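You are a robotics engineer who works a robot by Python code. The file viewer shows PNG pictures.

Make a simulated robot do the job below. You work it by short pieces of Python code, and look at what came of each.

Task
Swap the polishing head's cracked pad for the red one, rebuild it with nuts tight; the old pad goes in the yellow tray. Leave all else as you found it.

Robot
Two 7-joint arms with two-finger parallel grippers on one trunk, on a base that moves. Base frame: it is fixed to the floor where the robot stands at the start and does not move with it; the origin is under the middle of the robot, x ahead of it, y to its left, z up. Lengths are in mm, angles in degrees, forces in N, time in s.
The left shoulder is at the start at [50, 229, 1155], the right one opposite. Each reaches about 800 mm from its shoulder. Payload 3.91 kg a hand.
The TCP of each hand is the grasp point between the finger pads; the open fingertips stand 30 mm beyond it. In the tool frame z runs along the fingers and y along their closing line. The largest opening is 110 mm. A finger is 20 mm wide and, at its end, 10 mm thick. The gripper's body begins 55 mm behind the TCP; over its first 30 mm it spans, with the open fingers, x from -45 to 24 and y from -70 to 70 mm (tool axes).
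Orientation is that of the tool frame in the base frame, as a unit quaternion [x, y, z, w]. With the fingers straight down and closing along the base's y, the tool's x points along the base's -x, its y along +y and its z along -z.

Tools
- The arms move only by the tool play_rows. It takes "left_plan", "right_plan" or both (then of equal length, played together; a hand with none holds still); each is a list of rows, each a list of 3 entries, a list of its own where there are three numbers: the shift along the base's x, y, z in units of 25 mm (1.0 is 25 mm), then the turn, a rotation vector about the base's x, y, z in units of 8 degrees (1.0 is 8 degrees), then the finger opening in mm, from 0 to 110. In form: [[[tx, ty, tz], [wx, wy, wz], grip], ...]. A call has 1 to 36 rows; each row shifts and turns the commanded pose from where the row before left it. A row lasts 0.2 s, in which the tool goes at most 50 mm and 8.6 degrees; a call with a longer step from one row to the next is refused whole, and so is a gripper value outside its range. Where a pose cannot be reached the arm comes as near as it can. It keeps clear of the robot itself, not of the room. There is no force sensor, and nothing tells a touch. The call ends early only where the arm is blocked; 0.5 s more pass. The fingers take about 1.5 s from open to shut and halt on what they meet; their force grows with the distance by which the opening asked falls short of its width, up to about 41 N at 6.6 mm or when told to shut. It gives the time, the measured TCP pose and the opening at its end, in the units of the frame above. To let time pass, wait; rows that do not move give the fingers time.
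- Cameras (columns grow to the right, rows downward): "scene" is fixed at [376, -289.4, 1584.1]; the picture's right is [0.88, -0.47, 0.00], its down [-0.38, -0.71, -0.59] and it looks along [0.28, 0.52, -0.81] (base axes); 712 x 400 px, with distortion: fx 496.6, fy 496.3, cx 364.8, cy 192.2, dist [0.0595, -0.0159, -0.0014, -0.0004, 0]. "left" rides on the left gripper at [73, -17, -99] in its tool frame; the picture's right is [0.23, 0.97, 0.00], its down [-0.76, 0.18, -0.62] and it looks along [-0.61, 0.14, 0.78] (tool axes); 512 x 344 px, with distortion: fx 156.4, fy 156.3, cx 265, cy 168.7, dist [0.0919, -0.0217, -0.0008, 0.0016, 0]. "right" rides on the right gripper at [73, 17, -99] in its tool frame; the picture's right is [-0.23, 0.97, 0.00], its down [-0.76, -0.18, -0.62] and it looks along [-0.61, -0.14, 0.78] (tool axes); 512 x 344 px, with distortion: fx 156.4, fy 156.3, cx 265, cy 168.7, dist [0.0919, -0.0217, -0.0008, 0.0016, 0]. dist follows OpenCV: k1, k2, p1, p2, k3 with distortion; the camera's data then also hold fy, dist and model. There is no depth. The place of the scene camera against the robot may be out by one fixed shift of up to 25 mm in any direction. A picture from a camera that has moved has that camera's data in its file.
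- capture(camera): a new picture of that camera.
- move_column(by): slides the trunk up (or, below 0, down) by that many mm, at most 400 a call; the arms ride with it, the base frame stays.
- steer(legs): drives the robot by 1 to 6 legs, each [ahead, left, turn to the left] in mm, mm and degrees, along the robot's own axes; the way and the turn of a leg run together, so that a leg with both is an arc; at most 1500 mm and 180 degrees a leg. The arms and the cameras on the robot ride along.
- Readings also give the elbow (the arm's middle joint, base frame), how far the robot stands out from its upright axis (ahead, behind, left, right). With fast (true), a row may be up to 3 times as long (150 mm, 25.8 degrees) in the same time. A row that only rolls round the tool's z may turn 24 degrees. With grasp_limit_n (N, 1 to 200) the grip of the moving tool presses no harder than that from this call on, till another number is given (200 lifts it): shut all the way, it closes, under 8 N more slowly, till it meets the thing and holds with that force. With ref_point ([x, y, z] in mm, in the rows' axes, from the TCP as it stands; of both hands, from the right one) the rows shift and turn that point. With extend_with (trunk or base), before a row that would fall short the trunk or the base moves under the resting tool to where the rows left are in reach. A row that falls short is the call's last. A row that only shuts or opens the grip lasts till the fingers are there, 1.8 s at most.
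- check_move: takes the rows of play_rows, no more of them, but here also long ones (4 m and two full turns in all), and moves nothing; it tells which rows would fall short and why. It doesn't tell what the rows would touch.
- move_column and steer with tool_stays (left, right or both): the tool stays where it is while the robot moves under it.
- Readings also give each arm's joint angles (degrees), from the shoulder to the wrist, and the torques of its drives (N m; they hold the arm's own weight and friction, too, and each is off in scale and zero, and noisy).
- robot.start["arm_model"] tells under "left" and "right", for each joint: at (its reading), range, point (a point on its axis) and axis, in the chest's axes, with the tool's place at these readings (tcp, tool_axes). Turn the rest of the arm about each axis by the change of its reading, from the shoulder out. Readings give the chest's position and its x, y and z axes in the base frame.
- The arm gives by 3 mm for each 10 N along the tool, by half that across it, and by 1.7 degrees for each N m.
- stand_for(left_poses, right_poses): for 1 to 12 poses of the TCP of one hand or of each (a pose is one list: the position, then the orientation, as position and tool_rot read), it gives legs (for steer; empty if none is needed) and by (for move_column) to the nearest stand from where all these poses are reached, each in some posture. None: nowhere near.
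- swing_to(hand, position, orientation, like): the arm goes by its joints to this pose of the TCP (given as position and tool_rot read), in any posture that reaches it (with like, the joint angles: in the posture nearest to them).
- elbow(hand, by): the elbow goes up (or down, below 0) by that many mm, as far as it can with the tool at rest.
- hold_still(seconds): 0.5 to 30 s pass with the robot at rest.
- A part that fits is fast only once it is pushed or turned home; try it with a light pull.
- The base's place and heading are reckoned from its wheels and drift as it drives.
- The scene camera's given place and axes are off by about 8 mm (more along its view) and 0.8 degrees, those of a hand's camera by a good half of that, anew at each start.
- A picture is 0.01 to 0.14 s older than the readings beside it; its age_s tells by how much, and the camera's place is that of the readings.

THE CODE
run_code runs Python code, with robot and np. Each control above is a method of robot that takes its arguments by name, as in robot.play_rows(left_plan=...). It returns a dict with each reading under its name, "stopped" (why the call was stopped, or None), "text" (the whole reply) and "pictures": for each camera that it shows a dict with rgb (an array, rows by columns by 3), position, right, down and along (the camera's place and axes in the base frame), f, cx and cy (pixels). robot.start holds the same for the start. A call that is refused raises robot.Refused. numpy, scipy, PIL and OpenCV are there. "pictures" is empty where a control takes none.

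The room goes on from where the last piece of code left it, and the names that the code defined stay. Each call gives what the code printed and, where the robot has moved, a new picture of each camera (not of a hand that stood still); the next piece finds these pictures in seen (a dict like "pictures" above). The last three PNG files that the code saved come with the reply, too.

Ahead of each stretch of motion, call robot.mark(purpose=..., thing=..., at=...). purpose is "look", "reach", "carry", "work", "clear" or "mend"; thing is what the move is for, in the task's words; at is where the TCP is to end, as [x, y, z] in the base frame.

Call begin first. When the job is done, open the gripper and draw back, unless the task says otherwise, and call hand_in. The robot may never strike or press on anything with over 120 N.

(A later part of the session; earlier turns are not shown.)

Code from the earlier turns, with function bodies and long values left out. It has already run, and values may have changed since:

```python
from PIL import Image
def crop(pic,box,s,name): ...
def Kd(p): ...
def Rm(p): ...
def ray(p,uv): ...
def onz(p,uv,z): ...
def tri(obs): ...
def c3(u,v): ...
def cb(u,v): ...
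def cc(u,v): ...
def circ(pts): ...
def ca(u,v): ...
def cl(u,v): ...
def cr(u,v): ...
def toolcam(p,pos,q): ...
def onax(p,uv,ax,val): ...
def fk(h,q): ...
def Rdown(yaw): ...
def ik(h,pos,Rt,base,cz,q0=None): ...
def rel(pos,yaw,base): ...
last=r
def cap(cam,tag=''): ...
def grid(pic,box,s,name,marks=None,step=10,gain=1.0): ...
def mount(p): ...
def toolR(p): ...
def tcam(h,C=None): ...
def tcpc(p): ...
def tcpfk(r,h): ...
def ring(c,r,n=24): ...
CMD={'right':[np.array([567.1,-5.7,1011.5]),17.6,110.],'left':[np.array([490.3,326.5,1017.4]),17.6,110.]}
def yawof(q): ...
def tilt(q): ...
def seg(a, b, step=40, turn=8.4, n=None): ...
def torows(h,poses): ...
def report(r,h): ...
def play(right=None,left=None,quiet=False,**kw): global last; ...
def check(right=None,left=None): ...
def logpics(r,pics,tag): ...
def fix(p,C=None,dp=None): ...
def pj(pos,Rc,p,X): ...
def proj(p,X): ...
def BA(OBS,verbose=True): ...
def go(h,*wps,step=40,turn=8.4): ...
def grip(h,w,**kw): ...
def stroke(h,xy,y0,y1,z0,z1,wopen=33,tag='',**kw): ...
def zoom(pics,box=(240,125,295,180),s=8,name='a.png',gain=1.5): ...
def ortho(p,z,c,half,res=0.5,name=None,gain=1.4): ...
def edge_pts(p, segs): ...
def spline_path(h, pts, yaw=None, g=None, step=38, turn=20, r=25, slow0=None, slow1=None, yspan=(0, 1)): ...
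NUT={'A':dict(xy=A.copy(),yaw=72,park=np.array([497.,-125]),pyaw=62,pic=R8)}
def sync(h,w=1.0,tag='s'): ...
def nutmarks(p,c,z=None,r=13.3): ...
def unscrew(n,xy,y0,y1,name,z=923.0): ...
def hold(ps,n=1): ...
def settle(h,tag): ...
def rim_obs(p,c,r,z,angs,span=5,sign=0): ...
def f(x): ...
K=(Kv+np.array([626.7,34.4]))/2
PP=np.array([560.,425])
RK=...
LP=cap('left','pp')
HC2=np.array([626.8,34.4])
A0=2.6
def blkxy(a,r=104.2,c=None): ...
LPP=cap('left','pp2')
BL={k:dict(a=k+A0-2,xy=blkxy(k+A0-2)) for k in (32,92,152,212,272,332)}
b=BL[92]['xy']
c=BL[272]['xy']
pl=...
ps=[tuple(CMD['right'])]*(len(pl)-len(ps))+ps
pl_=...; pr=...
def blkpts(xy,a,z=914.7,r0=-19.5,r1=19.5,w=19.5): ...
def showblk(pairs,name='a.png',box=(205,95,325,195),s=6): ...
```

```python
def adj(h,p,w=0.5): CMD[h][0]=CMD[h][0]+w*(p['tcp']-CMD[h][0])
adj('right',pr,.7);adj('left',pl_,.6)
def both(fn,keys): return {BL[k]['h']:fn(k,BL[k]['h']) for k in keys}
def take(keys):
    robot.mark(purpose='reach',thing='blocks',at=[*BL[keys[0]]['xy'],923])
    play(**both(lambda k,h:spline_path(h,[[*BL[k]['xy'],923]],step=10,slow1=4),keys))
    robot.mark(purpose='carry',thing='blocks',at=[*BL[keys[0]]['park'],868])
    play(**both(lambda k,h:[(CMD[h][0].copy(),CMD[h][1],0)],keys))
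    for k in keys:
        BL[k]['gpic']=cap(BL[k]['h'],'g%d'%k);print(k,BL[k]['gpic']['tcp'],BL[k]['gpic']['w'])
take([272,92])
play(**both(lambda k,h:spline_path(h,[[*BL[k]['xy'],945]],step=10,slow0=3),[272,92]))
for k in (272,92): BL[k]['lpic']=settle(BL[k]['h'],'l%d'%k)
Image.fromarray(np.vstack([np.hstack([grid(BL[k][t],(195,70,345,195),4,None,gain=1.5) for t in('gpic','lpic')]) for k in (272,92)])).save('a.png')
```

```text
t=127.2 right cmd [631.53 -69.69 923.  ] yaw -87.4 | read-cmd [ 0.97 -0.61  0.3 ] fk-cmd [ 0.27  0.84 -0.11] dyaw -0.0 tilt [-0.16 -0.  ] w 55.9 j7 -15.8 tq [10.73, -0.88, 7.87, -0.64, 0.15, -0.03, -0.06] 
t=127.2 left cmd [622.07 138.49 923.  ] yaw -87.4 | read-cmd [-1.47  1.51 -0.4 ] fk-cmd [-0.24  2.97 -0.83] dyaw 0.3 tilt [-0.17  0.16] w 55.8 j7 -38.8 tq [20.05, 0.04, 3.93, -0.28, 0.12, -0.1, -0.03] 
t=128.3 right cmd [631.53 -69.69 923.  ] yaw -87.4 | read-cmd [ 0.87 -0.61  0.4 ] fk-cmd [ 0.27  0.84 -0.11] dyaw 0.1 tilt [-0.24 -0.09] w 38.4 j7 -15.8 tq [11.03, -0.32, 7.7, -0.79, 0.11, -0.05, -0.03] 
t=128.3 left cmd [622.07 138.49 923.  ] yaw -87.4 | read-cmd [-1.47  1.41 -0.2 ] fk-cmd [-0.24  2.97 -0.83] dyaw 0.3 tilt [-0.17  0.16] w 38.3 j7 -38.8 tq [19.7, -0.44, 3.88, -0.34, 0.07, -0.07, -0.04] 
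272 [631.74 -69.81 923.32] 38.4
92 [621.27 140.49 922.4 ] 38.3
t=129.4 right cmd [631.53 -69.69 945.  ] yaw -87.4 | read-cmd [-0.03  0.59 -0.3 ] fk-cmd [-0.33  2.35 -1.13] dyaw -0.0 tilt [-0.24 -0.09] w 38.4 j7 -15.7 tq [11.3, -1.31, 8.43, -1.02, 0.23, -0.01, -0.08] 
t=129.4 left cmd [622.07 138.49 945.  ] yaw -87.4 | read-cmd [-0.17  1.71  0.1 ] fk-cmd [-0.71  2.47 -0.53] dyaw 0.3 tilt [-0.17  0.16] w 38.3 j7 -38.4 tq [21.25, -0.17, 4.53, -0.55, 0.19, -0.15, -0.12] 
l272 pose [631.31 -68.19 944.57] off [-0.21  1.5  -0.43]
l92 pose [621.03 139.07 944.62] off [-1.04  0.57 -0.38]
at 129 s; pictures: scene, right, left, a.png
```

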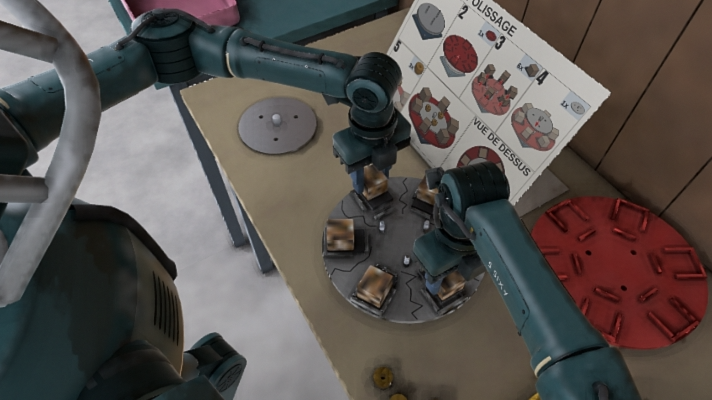

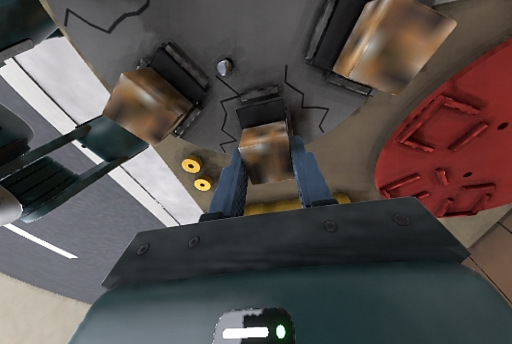

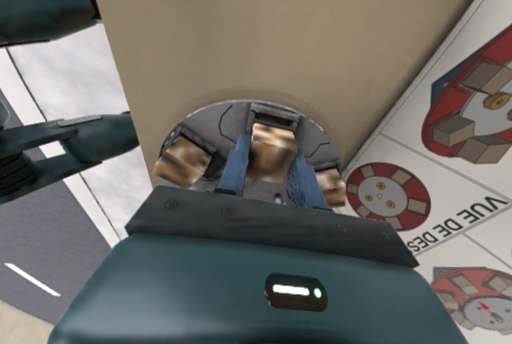

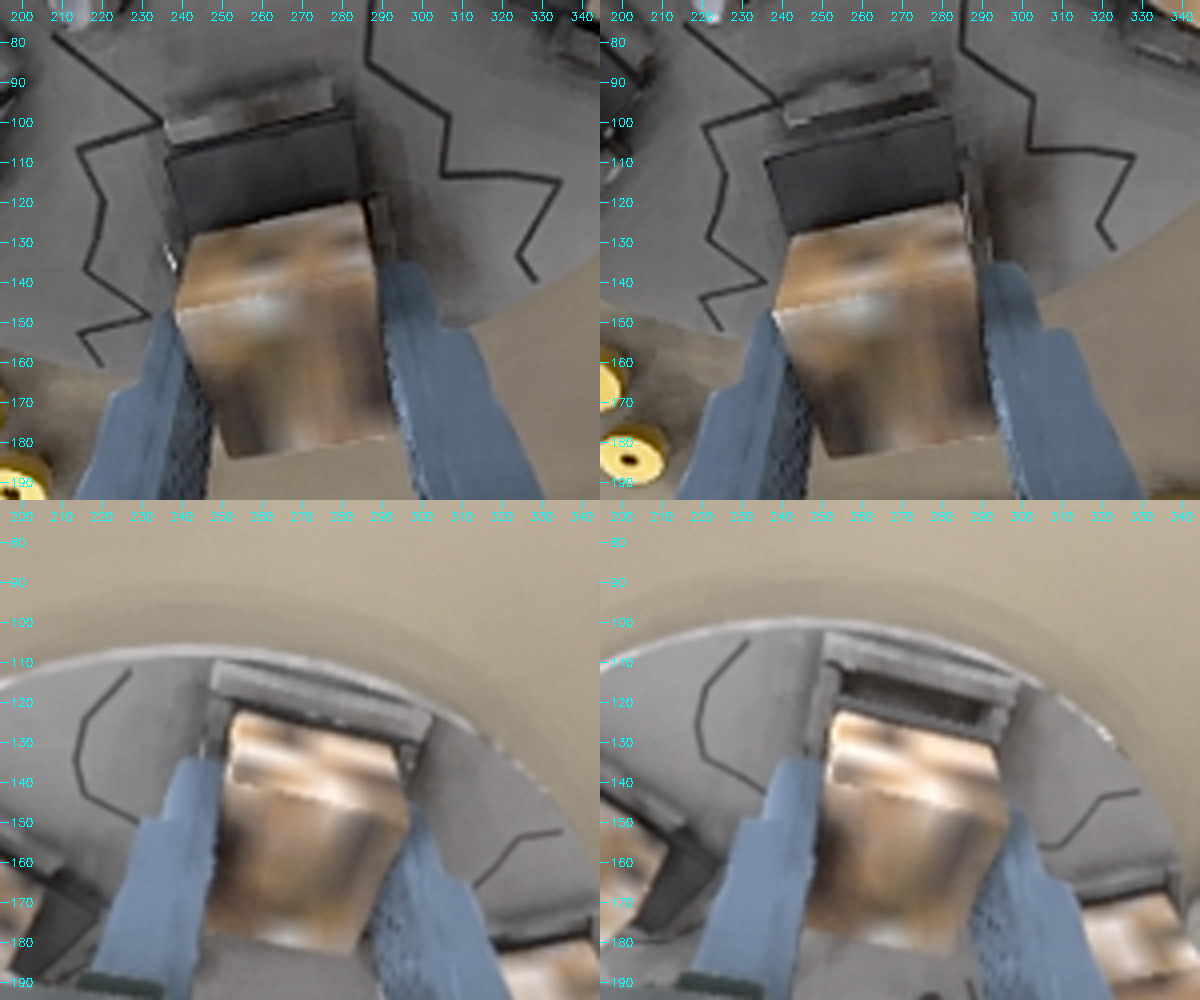

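```python
def sync_len(d):
    n=max(len(v) for v in d.values())
    return {h:list(v)+[v[-1]]*(n-len(v)) for h,v in d.items()}
def park(keys,zc=956,lift=False):
    def pth(k,h):
        ps=spline_path(h,[[*BL[k]['xy'],zc],[*BL[k]['park'],zc],[*BL[k]['park'],867]],yaw=BL[k]['pyaw'],slow0=3 if lift else 10,slow1=3,step=32,turn=8.2,r=22,yspan=(28 if lift else 10,-55))
        return ps
    d=both(pth,keys)
    assert 'every row' in check(**d)
    play(**d)
    for k in keys: print(k,'touch',last[BL[k]['h']+'_position'])
    robot.mark(purpose='clear',thing='blocks',at=[*BL[keys[0]]['park'],965])
    play(**both(lambda k,h:[(CMD[h][0].copy(),CMD[h][1],52)],keys))
    for k in keys: BL[k]['ppic']=cap(BL[k]['h'],'p%d'%k);print(k,BL[k]['ppic']['tcp'])
def hoverpath(k,h):
    return spline_path(h,[[*CMD[h][0][:2],968],[*BL[k]['xy'],968],[*BL[k]['xy'],948]],yaw=BL[k]['yaw'],g=56,turn=8.2,slow0=8,slow1=5,yspan=(45,-12),r=25)
def hover(keys):
    d=both(hoverpath,keys)
    robot.mark(purpose='reach',thing='blocks',at=[*BL[keys[0]]['xy'],923])
    assert 'every row' in check(**d)
    play(**d)
    ps=[]
    for k in keys:
        p=settle(BL[k]['h'],'h%d'%k);adj(BL[k]['h'],p,.3);ps.append((p,BL[k]['xy'],BL[k]['a'],914.7))
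    showblk(ps)
park([272,92])
hover([332,152])
```

```text
every row is in reach
t=131.7 right cmd [ 600. -172.  867.] yaw -87.4 | read-cmd [0.6 0.7 1.5] fk-cmd [-0.32  2.    0.87] dyaw -0.0 tilt [-0.16 -0.  ] w 38.4 j7 -22.0 tq [7.79, -0.2, 6.07, -0.12, -0.01, -0.26, -0.01] 
t=131.7 left cmd [680. 255. 867.] yaw -87.4 | read-cmd [0.3 0.7 1.6] fk-cmd [-1.3   1.74  0.21] dyaw 0.3 tilt [-0.17  0.16] w 38.3 j7 -62.7 tq [22.37, -0.06, 2.81, -0.29, 0.04, -0.19, -0.08] 
272 touch [600.6, -171.3, 868.5]
92 touch [680.3, 255.7, 868.6]
t=132.2 right cmd [ 600. -172.  867.] yaw -87.4 | read-cmd [ 1.1  0.9 -0.7] fk-cmd [-0.51  2.   -1.57] dyaw -0.0 tilt [-0.16 -0.  ] w 52.2 j7 -21.9 tq [8.7, -0.32, 6.92, 0.23, 0.16, -0.02, -0.03] 
t=132.2 left cmd [680. 255. 867.] yaw -87.4 | read-cmd [-2.2  0.4  0. ] fk-cmd [-1.33  1.38 -0.92] dyaw 0.3 tilt [-0.08  0.08] w 52.3 j7 -62.7 tq [21.43, 0.88, 2.97, -0.08, 0.0, -0.03, 0.0] 
272 [ 599.59 -170.83  865.65]
92 [678.32 255.37 866.64]
every row is in reach
t=135.3 right cmd [719.31 -13.55 948.  ] yaw -27.4 | read-cmd [-0.91 -0.65  0.3 ] fk-cmd [-0.85 -0.36 -1.03] dyaw -0.0 tilt [0.03 0.11] w 55.8 j7 -87.9 tq [12.69, -1.33, 7.91, -0.99, 0.15, -0.08, 0.0] 
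t=135.3 left cmd [534.29  82.35 948.  ] yaw -27.4 | read-cmd [ 2.01  0.05 -2.4 ] fk-cmd [ 0.56  0.19 -2.29] dyaw 0.1 tilt [-0.17 -0.2 ] w 55.7 j7 40.7 tq [17.65, 0.45, 4.15, -0.19, 0.13, -0.01, -0.09] 
h332 pose [718.89 -15.05 947.88] off [-0.42 -1.5  -0.12]
h152 pose [535.14  82.05 946.89] off [ 0.85 -0.3  -1.11]
at 135 s; pictures: scene, right, left, a.png
```

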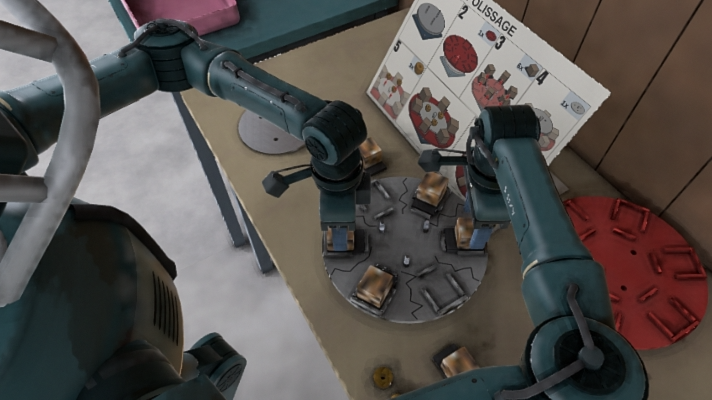

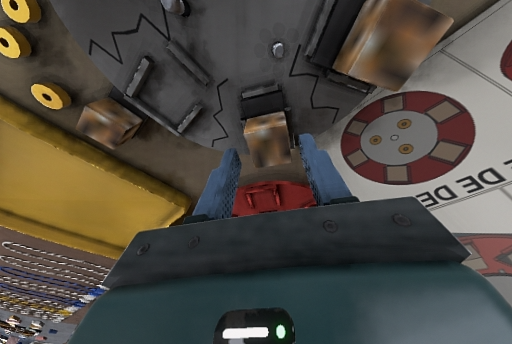

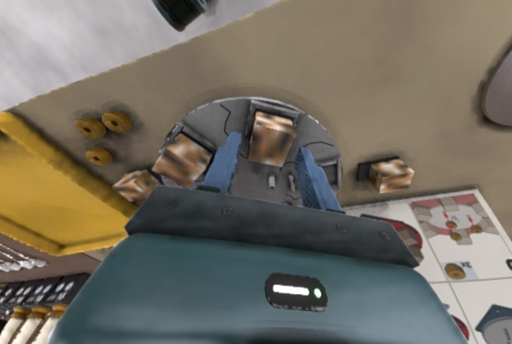

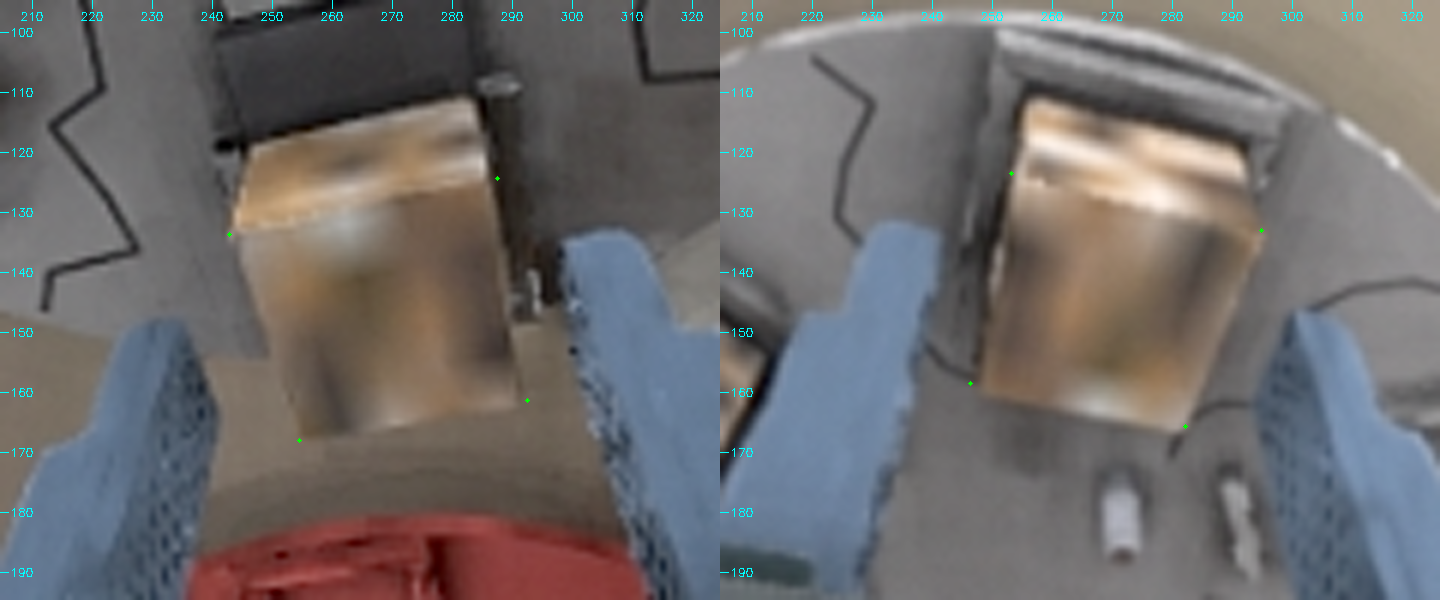

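```python
take([332,152])
park([332,152],lift=True)
# right hand on to the far-left block; left hand rises and waits above the table
d={'right':hoverpath(32,'right'),'left':spline_path('left',[[*CMD['left'][0][:2],968],[505,215,968]],yaw=10,g=56,turn=8.2,slow0=8,slow1=8,yspan=(45,-1),r=30)}
robot.mark(purpose='reach',thing='blocks',at=[*BL[32]['xy'],923])
if 'every row' in check(**d):
    play(**d)
    p=settle('right','h32');adj('right',p,.3);showblk([(p,BL[32]['xy'],BL[32]['a'],914.7)])
```

```text
t=136.4 right cmd [719.31 -13.55 923.  ] yaw -27.4 | read-cmd [0.29 0.55 0.3 ] fk-cmd [-1.01  0.34 -0.48] dyaw -0.0 tilt [0.14 0.08] w 55.8 j7 -88.1 tq [12.92, 0.04, 7.57, -0.74, 0.25, -0.05, 0.01] 
t=136.4 left cmd [534.29  82.35 923.  ] yaw -27.4 | read-cmd [-0.79  0.65 -2.  ] fk-cmd [-0.46  0.   -2.49] dyaw 0.1 tilt [-0.28 -0.17] w 55.7 j7 40.4 tq [16.33, 0.43, 3.95, -0.03, 0.01, 0.06, -0.06] 
t=137.4 right cmd [719.31 -13.55 923.  ] yaw -27.4 | read-cmd [0.19 0.15 0.3 ] fk-cmd [-0.66 -0.44 -0.48] dyaw -0.0 tilt [0.14 0.08] w 38.5 j7 -88.0 tq [13.14, -0.13, 7.72, -0.96, 0.19, -0.07, 0.01] 
t=137.4 left cmd [534.29  82.35 923.  ] yaw -27.4 | read-cmd [-0.79  0.55 -2.1 ] fk-cmd [-0.46  0.   -2.49] dyaw 0.1 tilt [-0.17 -0.2 ] w 38.6 j7 40.4 tq [17.06, 0.18, 3.75, -0.24, 0.06, -0.06, -0.05] 
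332 [718.84 -13.68 923.19] 38.5
152 [534.02  82.93 920.46] 38.6
every row is in reach
t=140.5 right cmd [ 662. -172.  867.] yaw -87.4 | read-cmd [-0.2  2.6  1.7] fk-cmd [-1.37  2.    2.48] dyaw -0.2 tilt [ 0.08 -0.08] w 38.5 j7 -30.9 tq [8.85, -0.93, 7.18, -0.78, 0.08, -0.18, -0.07] 
t=140.5 left cmd [590. 260. 867.] yaw -27.4 | read-cmd [-1.  -0.1 -0.8] fk-cmd [-0.81 -0.82 -0.16] dyaw 0.1 tilt [-0.17 -0.2 ] w 38.6 j7 11.1 tq [19.15, 1.1, 4.1, 0.18, 0.01, 0.0, -0.04] 
332 touch [661.8, -169.4, 868.7]
152 touch [589.0, 259.9, 866.2]
t=141.1 right cmd [ 662. -172.  867.] yaw -87.4 | read-cmd [-0.6  2.1 -1.3] fk-cmd [-0.81  2.34  0.11] dyaw -0.2 tilt [0. 0.] w 52.5 j7 -30.8 tq [9.46, -0.24, 7.69, -0.41, 0.2, 0.06, 0.01] 
t=141.1 left cmd [590. 260. 867.] yaw -27.4 | read-cmd [-0.9 -0.1 -0.9] fk-cmd [-0.68 -1.23 -0.41] dyaw 0.1 tilt [-0.17 -0.2 ] w 52.4 j7 11.2 tq [19.04, 1.37, 3.89, 0.32, 0.12, -0.08, -0.06] 
332 [ 661.06 -169.71  866.3 ]
152 [589.36 259.42 866.39]
every row is in reach
t=145.4 right cmd [714.58  90.54 948.  ] yaw 32.6 | read-cmd [ 1.52  0.96 -0.7 ] fk-cmd [2.31 0.97 0.06] dyaw -0.1 tilt [ 0.14 -0.08] w 56.4 j7 -146.7 tq [14.02, -1.4, 6.87, -0.91, 0.27, 0.06, -0.02] 
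t=145.4 left cmd [505. 215. 968.] yaw 10.0 | read-cmd [-0.3  0.9 -1.9] fk-cmd [-0.06  0.09 -0.54] dyaw 0.1 tilt [-0.01  0.11] w 55.5 j7 67.8 tq [15.88, 1.43, 4.04, -0.65, 0.1, -0.02, 0.0] 
h32 pose [716.18  90.9  947.45] off [ 1.6   0.36 -0.55]
at 145 s; pictures: scene, right, left, a.png
```

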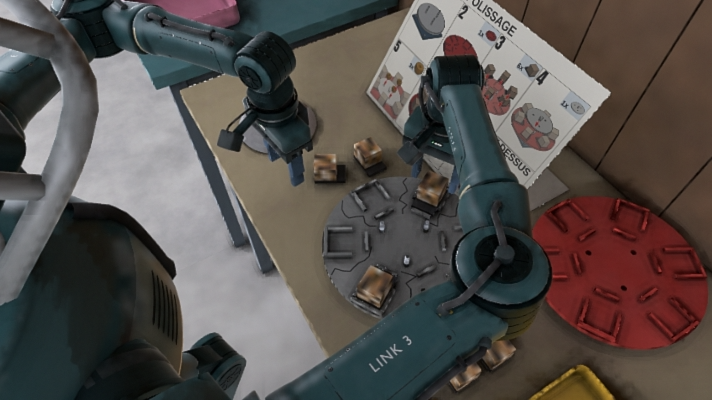

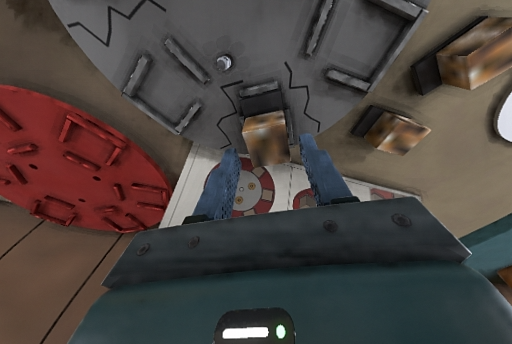

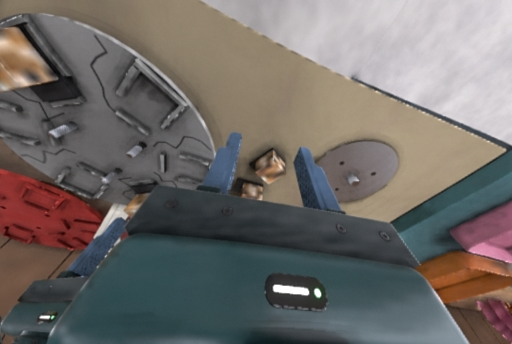

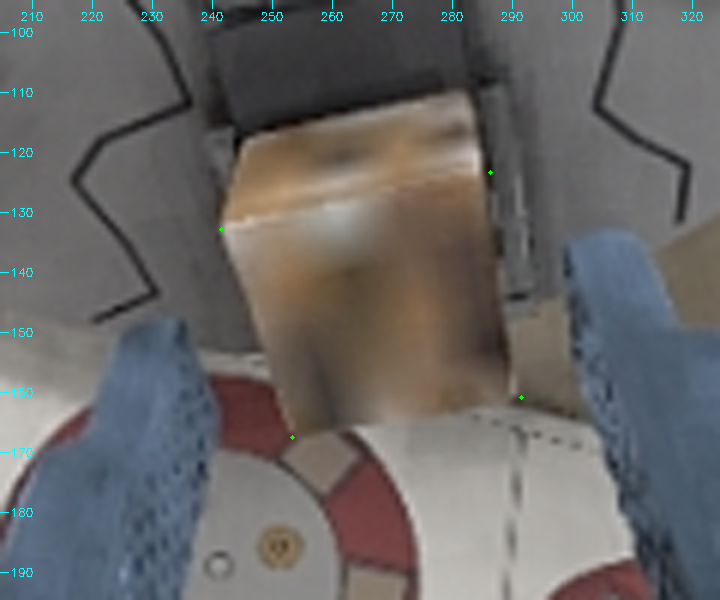

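```python
take([32])
k=32
ps=spline_path('right',[[*BL[k]['xy'],963],[*BL[k]['park'],963],[*BL[k]['park'],867.5]],yaw=BL[k]['pyaw'],slow0=3,slow1=3,step=32,turn=8.2,r=22,yspan=(30,-60))
pl=spline_path('left',[[*BL[212]['xy'],968],[*BL[212]['xy'],949]],yaw=32.6,g=56,turn=8.2,slow0=10,slow1=5,yspan=(1,-20),r=20)
pl=[tuple(CMD['left'])]*max(0,len(ps)-len(pl))+pl
print(len(ps),len(pl))
if 'every row' in check(right=ps,left=pl):
    play(right=ps,left=pl)
    robot.mark(purpose='clear',thing='blocks',at=[*BL[k]['park'],965])
    grip('right',52);BL[k]['ppic']=cap('right','p32');print(BL[k]['ppic']['tcp'])
    p=cap('left','h212');print(p['tcp']-CMD['left'][0]);adj('left',p,.3);showblk([(p,BL[212]['xy'],BL[212]['a'],914.7)])
```

```text
t=146.3 right cmd [714.58  90.54 923.  ] yaw 32.6 | read-cmd [-0.08  2.56  0.4 ] fk-cmd [ 1.11  1.15 -0.03] dyaw -0.1 tilt [ 0.14 -0.08] w 56.4 j7 -146.6 tq [13.86, 0.0, 6.88, -0.74, 0.07, -0.04, 0.04] 
t=147.1 right cmd [714.58  90.54 923.  ] yaw 32.6 | read-cmd [0.02 2.26 0.4 ] fk-cmd [ 1.65  0.28 -0.04] dyaw -0.1 tilt [ 0.14 -0.08] w 38.3 j7 -146.6 tq [14.07, -0.12, 6.9, -0.97, 0.24, -0.03, -0.02] 
32 [715.56  91.79 922.95] 38.3
22 22
every row is in reach
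t=151.9 right cmd [ 724.  -172.   867.5] yaw -87.4 | read-cmd [-0.1  1.8 -0.4] fk-cmd [ 1.08 -0.36 -0.17] dyaw 0.2 tilt [-0.16 -0.  ] w 38.3 j7 -41.4 tq [10.89, 0.25, 7.81, -1.23, 0.22, -0.07, -0.06] 
t=151.9 left cmd [539.02 -21.74 949.  ] yaw 32.6 | read-cmd [-0.92  0.34  1.7 ] fk-cmd [1.11 0.66 0.95] dyaw 0.2 tilt [ 0.1  -0.33] w 55.5 j7 106.0 tq [16.25, -0.02, 3.88, 0.04, 0.0, 0.06, -0.01] 
t=152.5 right cmd [ 724.  -172.   867.5] yaw -87.4 | read-cmd [ 0.5  1.9 -1.4] fk-cmd [ 1.16 -0.04 -1.23] dyaw -0.3 tilt [-0.08  0.08] w 52.1 j7 -41.0 tq [10.9, -0.63, 7.5, -0.8, 0.15, -0.05, -0.06] 
[ 724.35 -171.21  866.46]
[-0.18  0.43  1.28]
at 153 s; pictures: scene, right, left, a.png
```

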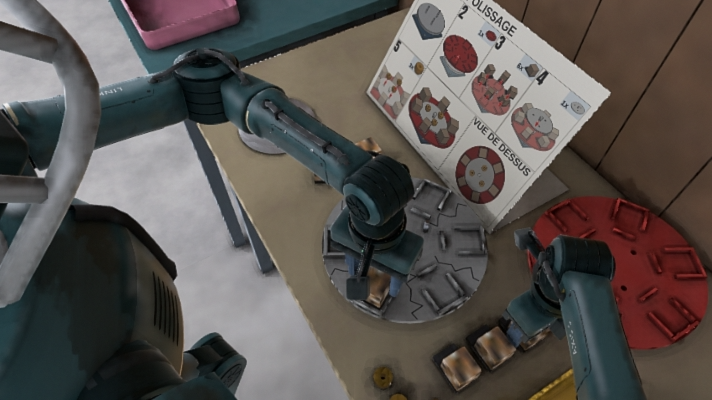

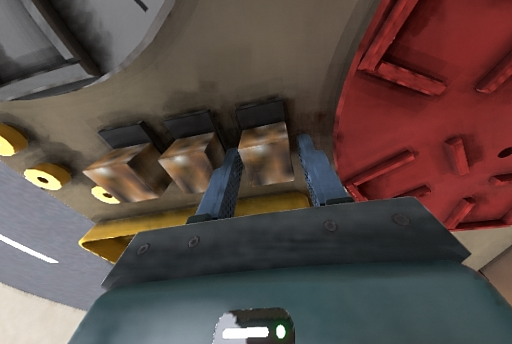

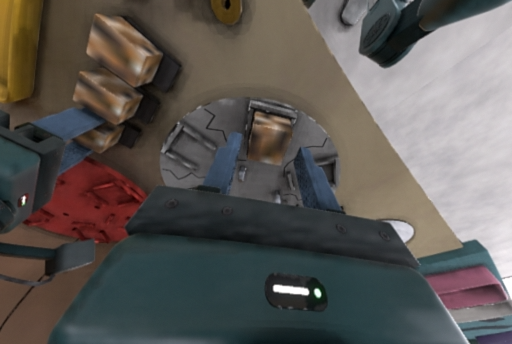

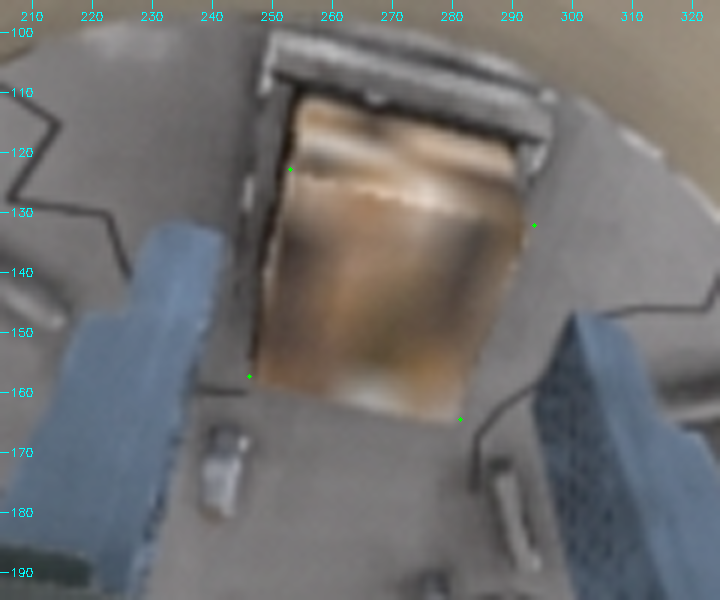

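```python
take([212])
k=212
def padg(c,a,r=95.8): return blkxy(a,r,c)
G=padg(HC2,212.6)
pl=spline_path('left',[[*BL[k]['xy'],958],[*BL[k]['park'],958],[*BL[k]['park'],867]],yaw=BL[k]['pyaw'],slow0=3,slow1=3,step=32,turn=8.2,r=22,yspan=(30,-60))
ps=spline_path('right',[[*CMD['right'][0][:2],950],[*G,950],[*G,932]],yaw=-57.4,g=83,turn=8.2,slow0=8,slow1=4,yspan=(45,-15),r=25,step=30)
ps=[tuple(CMD['right'])]*max(5,len(pl)-len(ps))+ps
print(len(ps),len(pl))
if 'every row' in check(right=ps,left=pl):
    play(right=ps,left=pl)
    robot.mark(purpose='clear',thing='blocks',at=[*BL[k]['park'],965])
    grip('left',52);BL[k]['ppic']=cap('left','p212');print(BL[k]['ppic']['tcp'])
    RO=cap('right','old1');print(RO['tcp']-CMD['right'][0])
    grid(RO,(170,20,512,230),4,'a.png',gain=1.5)
    Image.fromarray(np.hstack([ortho(RO,z,(590,10),110,1/3,gain=1.5) for z in (874.7,880.5)])).save('b.png')
```

```text
t=153.6 left cmd [539.02 -21.74 923.  ] yaw 32.6 | read-cmd [-1.82  0.54  0.3 ] fk-cmd [-0.78 -0.38 -0.26] dyaw 0.2 tilt [-0.01 -0.36] w 55.5 j7 105.8 tq [16.26, -0.31, 4.03, 0.27, 0.0, 0.04, 0.01] 
t=154.9 left cmd [539.02 -21.74 923.  ] yaw 32.6 | read-cmd [-1.32  0.74  0.5 ] fk-cmd [-0.32 -0.36 -0.23] dyaw 0.0 tilt [0.08 0.14] w 38.2 j7 105.8 tq [15.7, -0.29, 3.99, -0.14, 0.13, -0.03, -0.06] 
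212 [537.76 -20.96 922.93] 38.2
18 16
every row is in reach
t=159.0 right cmd [546.09 -17.21 932.  ] yaw -57.4 | read-cmd [0.01 0.91 0.  ] fk-cmd [0.07 0.86 0.41] dyaw -0.1 tilt [ 0.05 -0.16] w 82.1 j7 -25.6 tq [9.74, -0.78, 7.47, -0.82, 0.15, -0.09, 0.06] 
t=159.0 left cmd [495. 245. 867.] yaw 32.6 | read-cmd [0.5 0.5 0.3] fk-cmd [0.27 0.91 1.5 ] dyaw 0.0 tilt [0.08 0.14] w 38.2 j7 84.7 tq [14.79, 1.29, 3.09, 0.3, 0.12, 0.05, -0.02] 
t=159.7 left cmd [495. 245. 867.] yaw 32.6 | read-cmd [ 0.8  2.  -0.9] fk-cmd [0.04 1.54 0.06] dyaw 0.0 tilt [-0.03  0.11] w 52.3 j7 84.7 tq [14.82, 2.13, 3.86, 0.63, 0.0, 0.06, -0.03] 
[495.13 247.03 866.52]
[0.05 0.95 0.15]
at 160 s; pictures: scene, right, left, a.png, b.png
```

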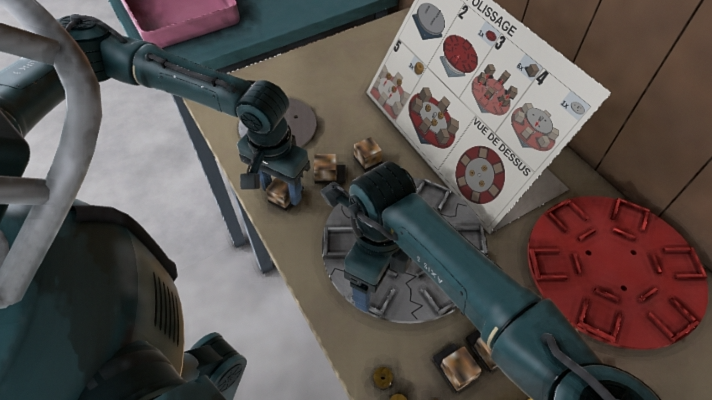

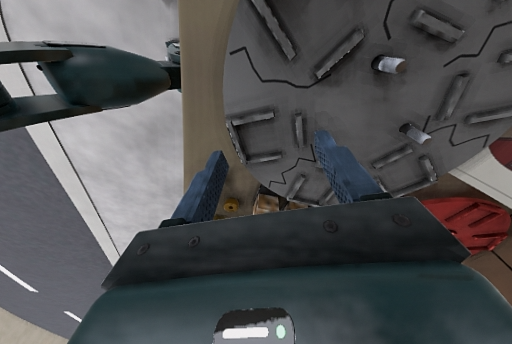

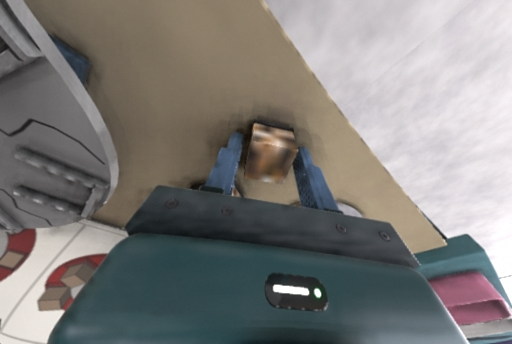

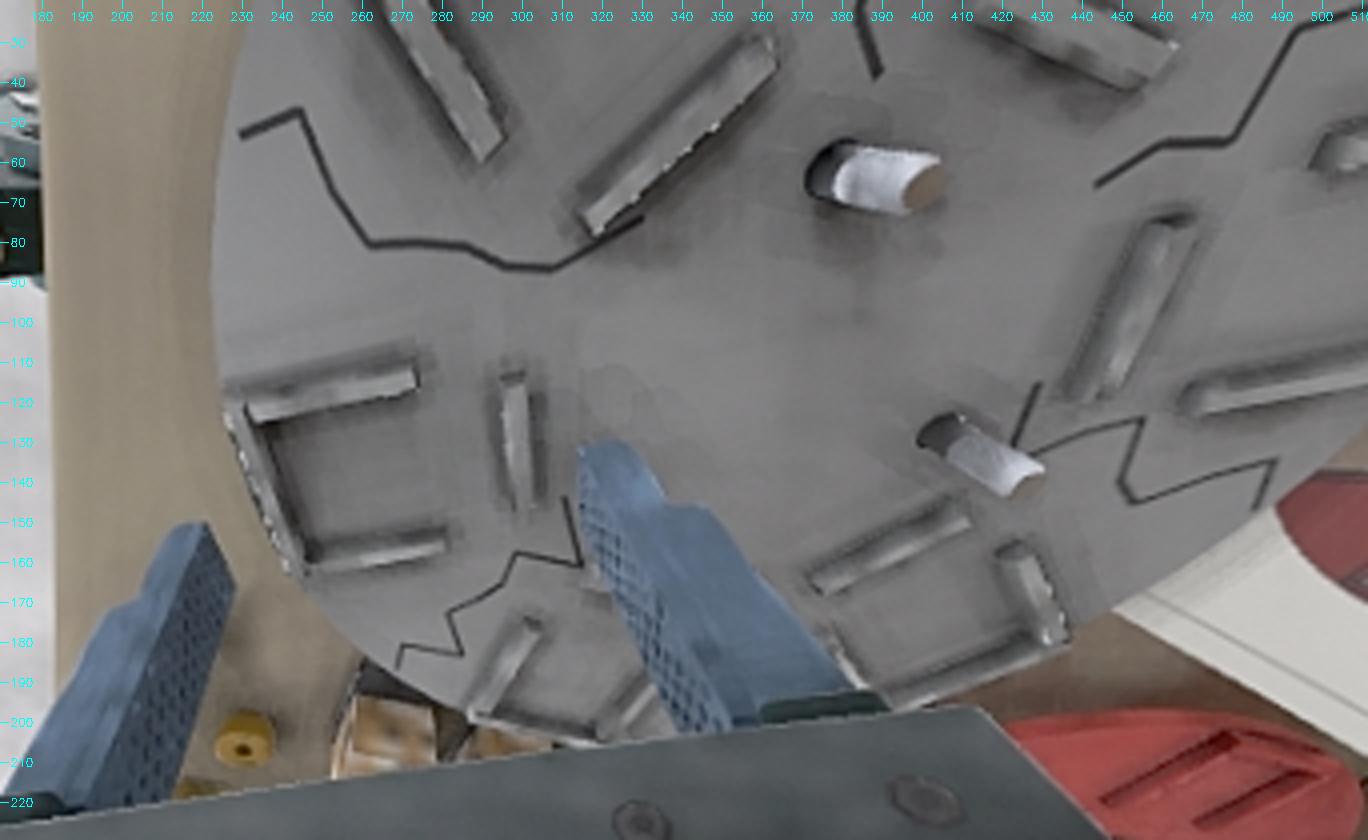

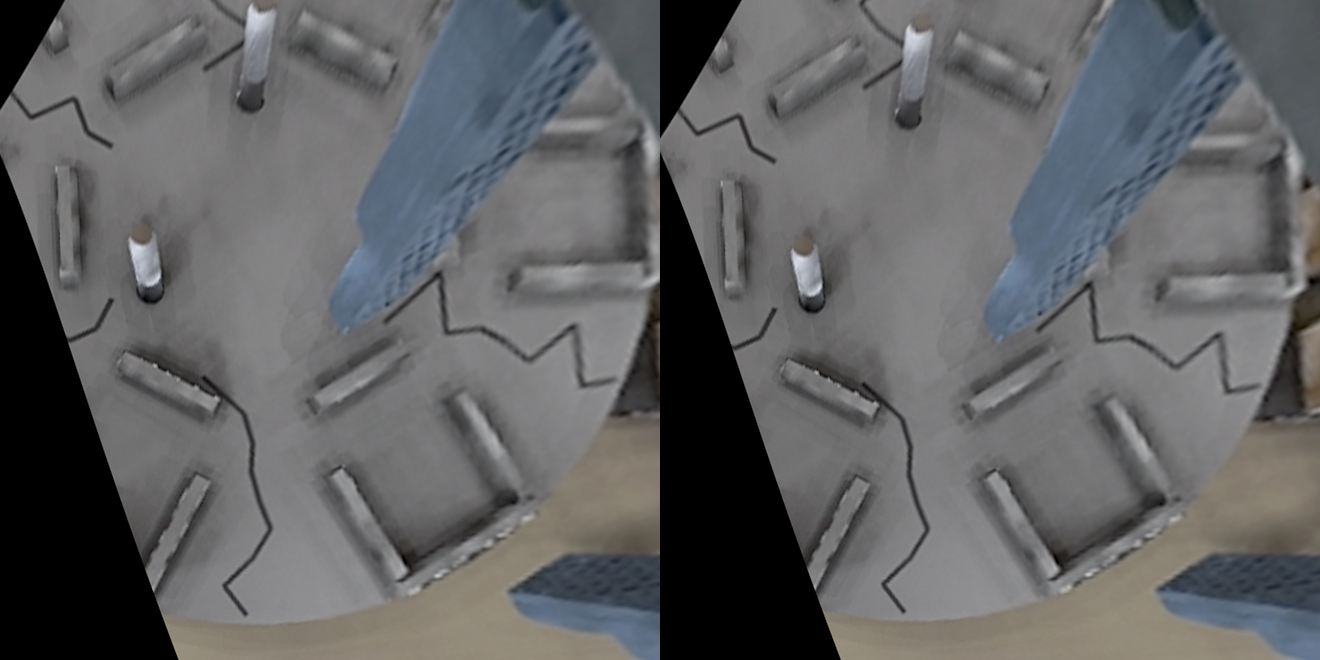

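```python
p32=BL[32]['ppic'];p212=BL[212]['ppic']
def box3(c,a,r0,r1,v0,v1,z0,z1):
    u=np.array([np.cos(np.radians(a)),np.sin(np.radians(a))]);v=np.array([-u[1],u[0]])
    return np.array([[*(c+u*i+v*j),z] for z in (z0,z1) for i in (r0,r1) for j in (v0,v1)])
def pocket(c,a,z0,hh=6):
    return np.vstack([box3(c,a,60,64.5,-17,17,z0,z0+hh),box3(c,a,127,131.5,-25,25,z0,z0+hh),box3(c,a,86,127,20.5,25,z0,z0+hh),box3(c,a,86,127,-25,-20.5,z0,z0+hh)])
allp=np.vstack([pocket(HC2,a+.6,874.7) for a in (32,92,152,212,272,332)])
grid(RO,(215,100,325,175),12,'a.png',proj(fix(RO),allp),gain=1.5,step=5)
grid(p32,(330,0,512,230),5,'b.png',gain=1.5)
grid(p212,(0,60,130,240),6,'c.png',proj(fix(p212),allp),gain=1.2)
```

```text
at 160 s; pictures: a.png, b.png, c.png
```

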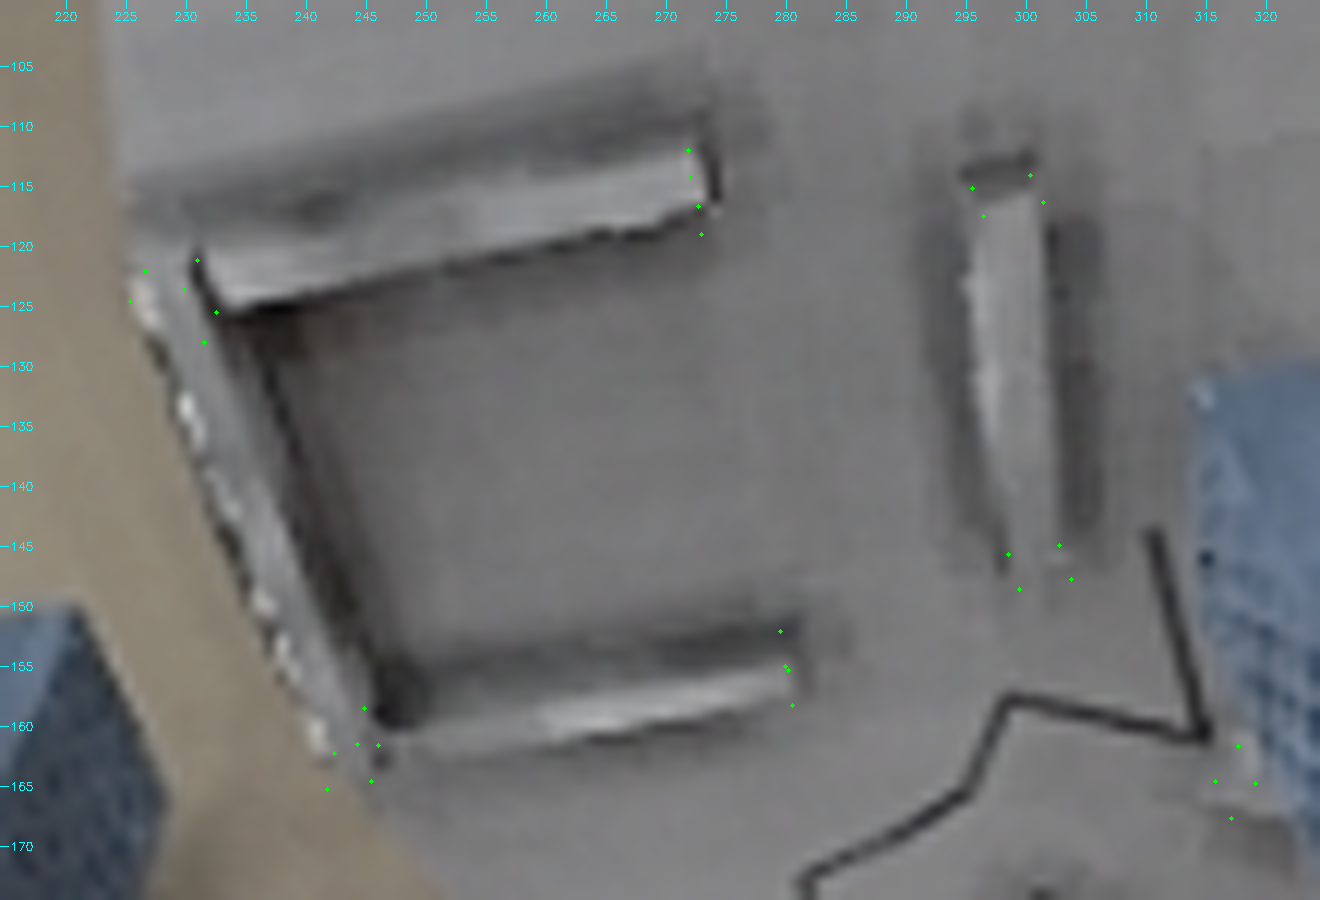

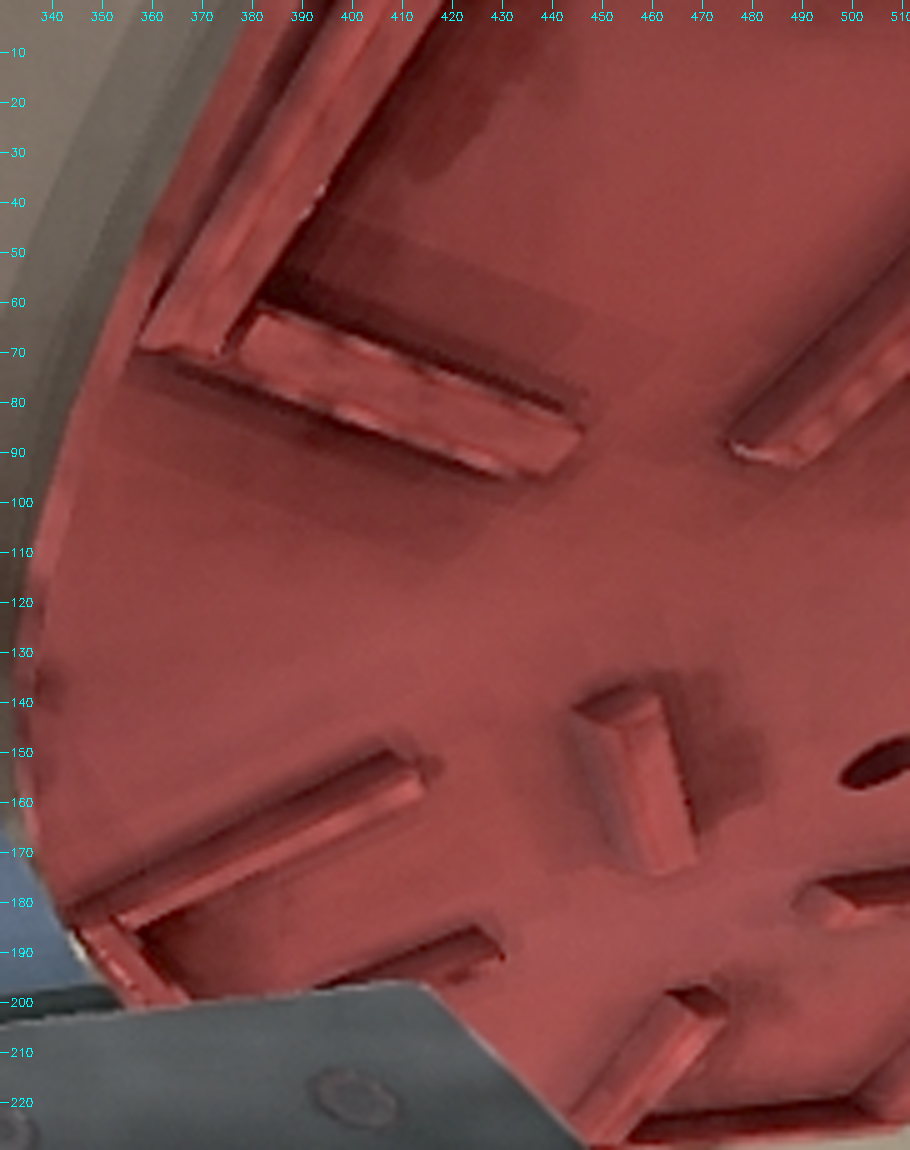

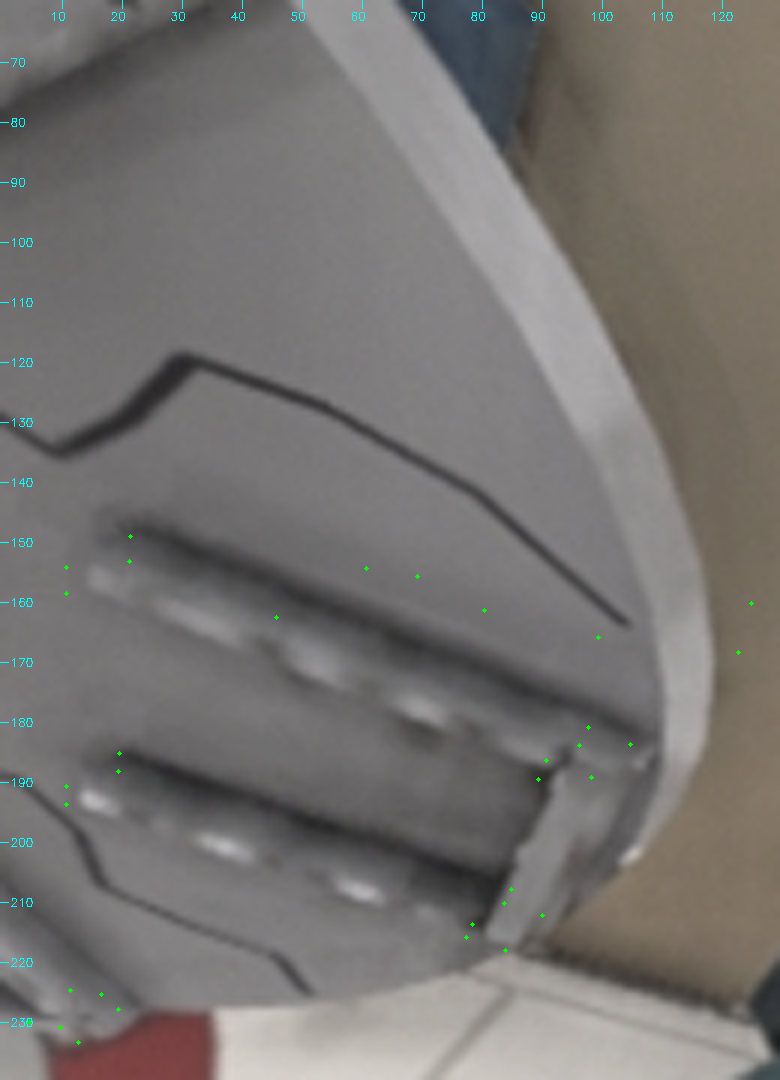

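```python
robot.mark(purpose='reach',thing='cracked pad',at=[*G,905.5])
adj('right',RO,.4)
play(right=spline_path('right',[[*G,905.4]],step=9,slow1=2),left=spline_path('left',[[*CMD['left'][0][:2],940]],step=25,slow0=8,slow1=10))
RO2=cap('right','old2');print(RO2['tcp'],RO2['tcp_c'])
grid(RO2,(195,105,345,195),9,'a.png',proj(fix(RO2),allp),gain=1.5,step=5)
```

```text
t=160.9 right cmd [546.09 -17.21 905.4 ] yaw -57.4 | read-cmd [0.51 0.11 1.3 ] fk-cmd [-0.36  0.22  1.23] dyaw -0.1 tilt [ 0.05 -0.16] w 82.1 j7 -25.3 tq [10.27, -0.52, 7.23, -0.42, 0.22, -0.01, 0.0] 
t=160.9 left cmd [495. 245. 940.] yaw 32.6 | read-cmd [-0.7 -0.3 -0.2] fk-cmd [-1.55 -0.34 -0.11] dyaw 0.0 tilt [0.08 0.14] w 52.3 j7 86.5 tq [15.8, 1.61, 3.75, -0.45, 0.05, -0.01, -0.03] 
[546.36 -17.39 906.83] [546.73 -18.07 907.17]
at 161 s; pictures: scene, right, left, a.png
```

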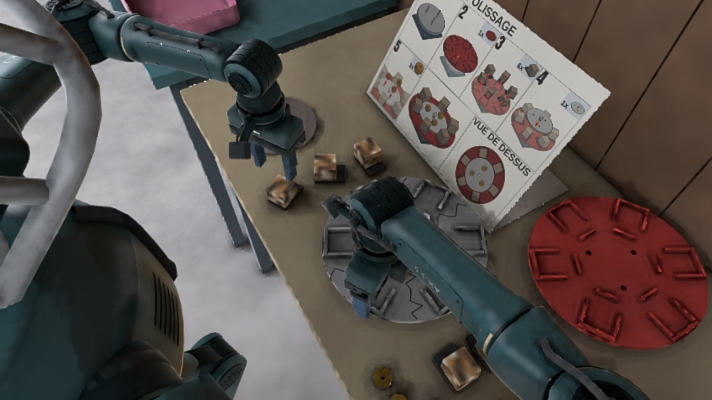

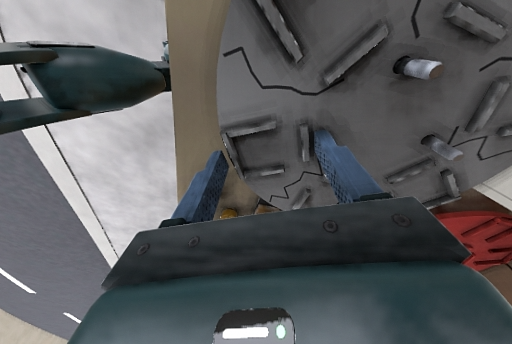

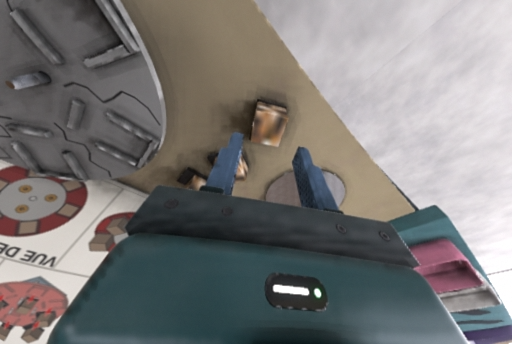

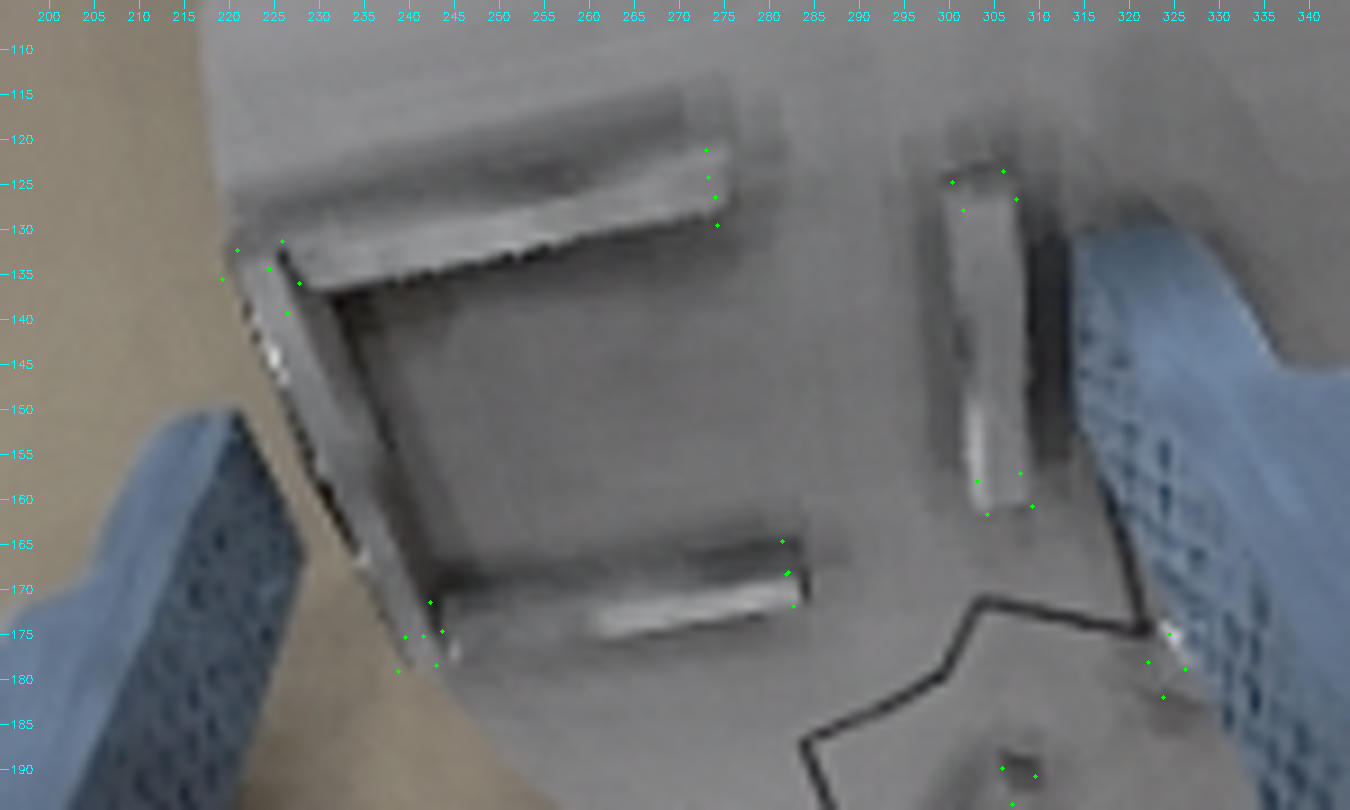

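```python
play(right=go('right',([*G,903.9],None,None)))
p=cap('right','old3');print(p['tcp'])
robot.mark(purpose='carry',thing='cracked pad',at=[515,-440,860])
grip('right',0)
RO3=cap('right','old4');print(RO3['tcp'])
grid(RO3,(195,105,345,195),9,'a.png',gain=1.5,step=5)
```

```text
t=161.3 right cmd [546.09 -17.21 903.9 ] yaw -57.4 | read-cmd [1.61 0.51 0.6 ] fk-cmd [ 0.36 -0.12  1.65] dyaw -0.2 tilt [-0.11 -0.2 ] w 82.0 j7 -25.5 tq [9.3, 0.57, 6.35, -1.17, -0.12, -0.02, 0.01] 
[547.   -17.73 905.01]
t=162.4 right cmd [546.09 -17.21 903.9 ] yaw -57.4 | read-cmd [1.91 0.41 0.8 ] fk-cmd [0.61 0.14 1.64] dyaw -0.1 tilt [0.16 0.05] w 71.9 j7 -25.5 tq [9.63, -0.61, 6.7, -0.81, 0.1, -0.04, 0.0] 
[546.91 -17.02 905.23]
at 162 s; pictures: scene, right, a.png
```

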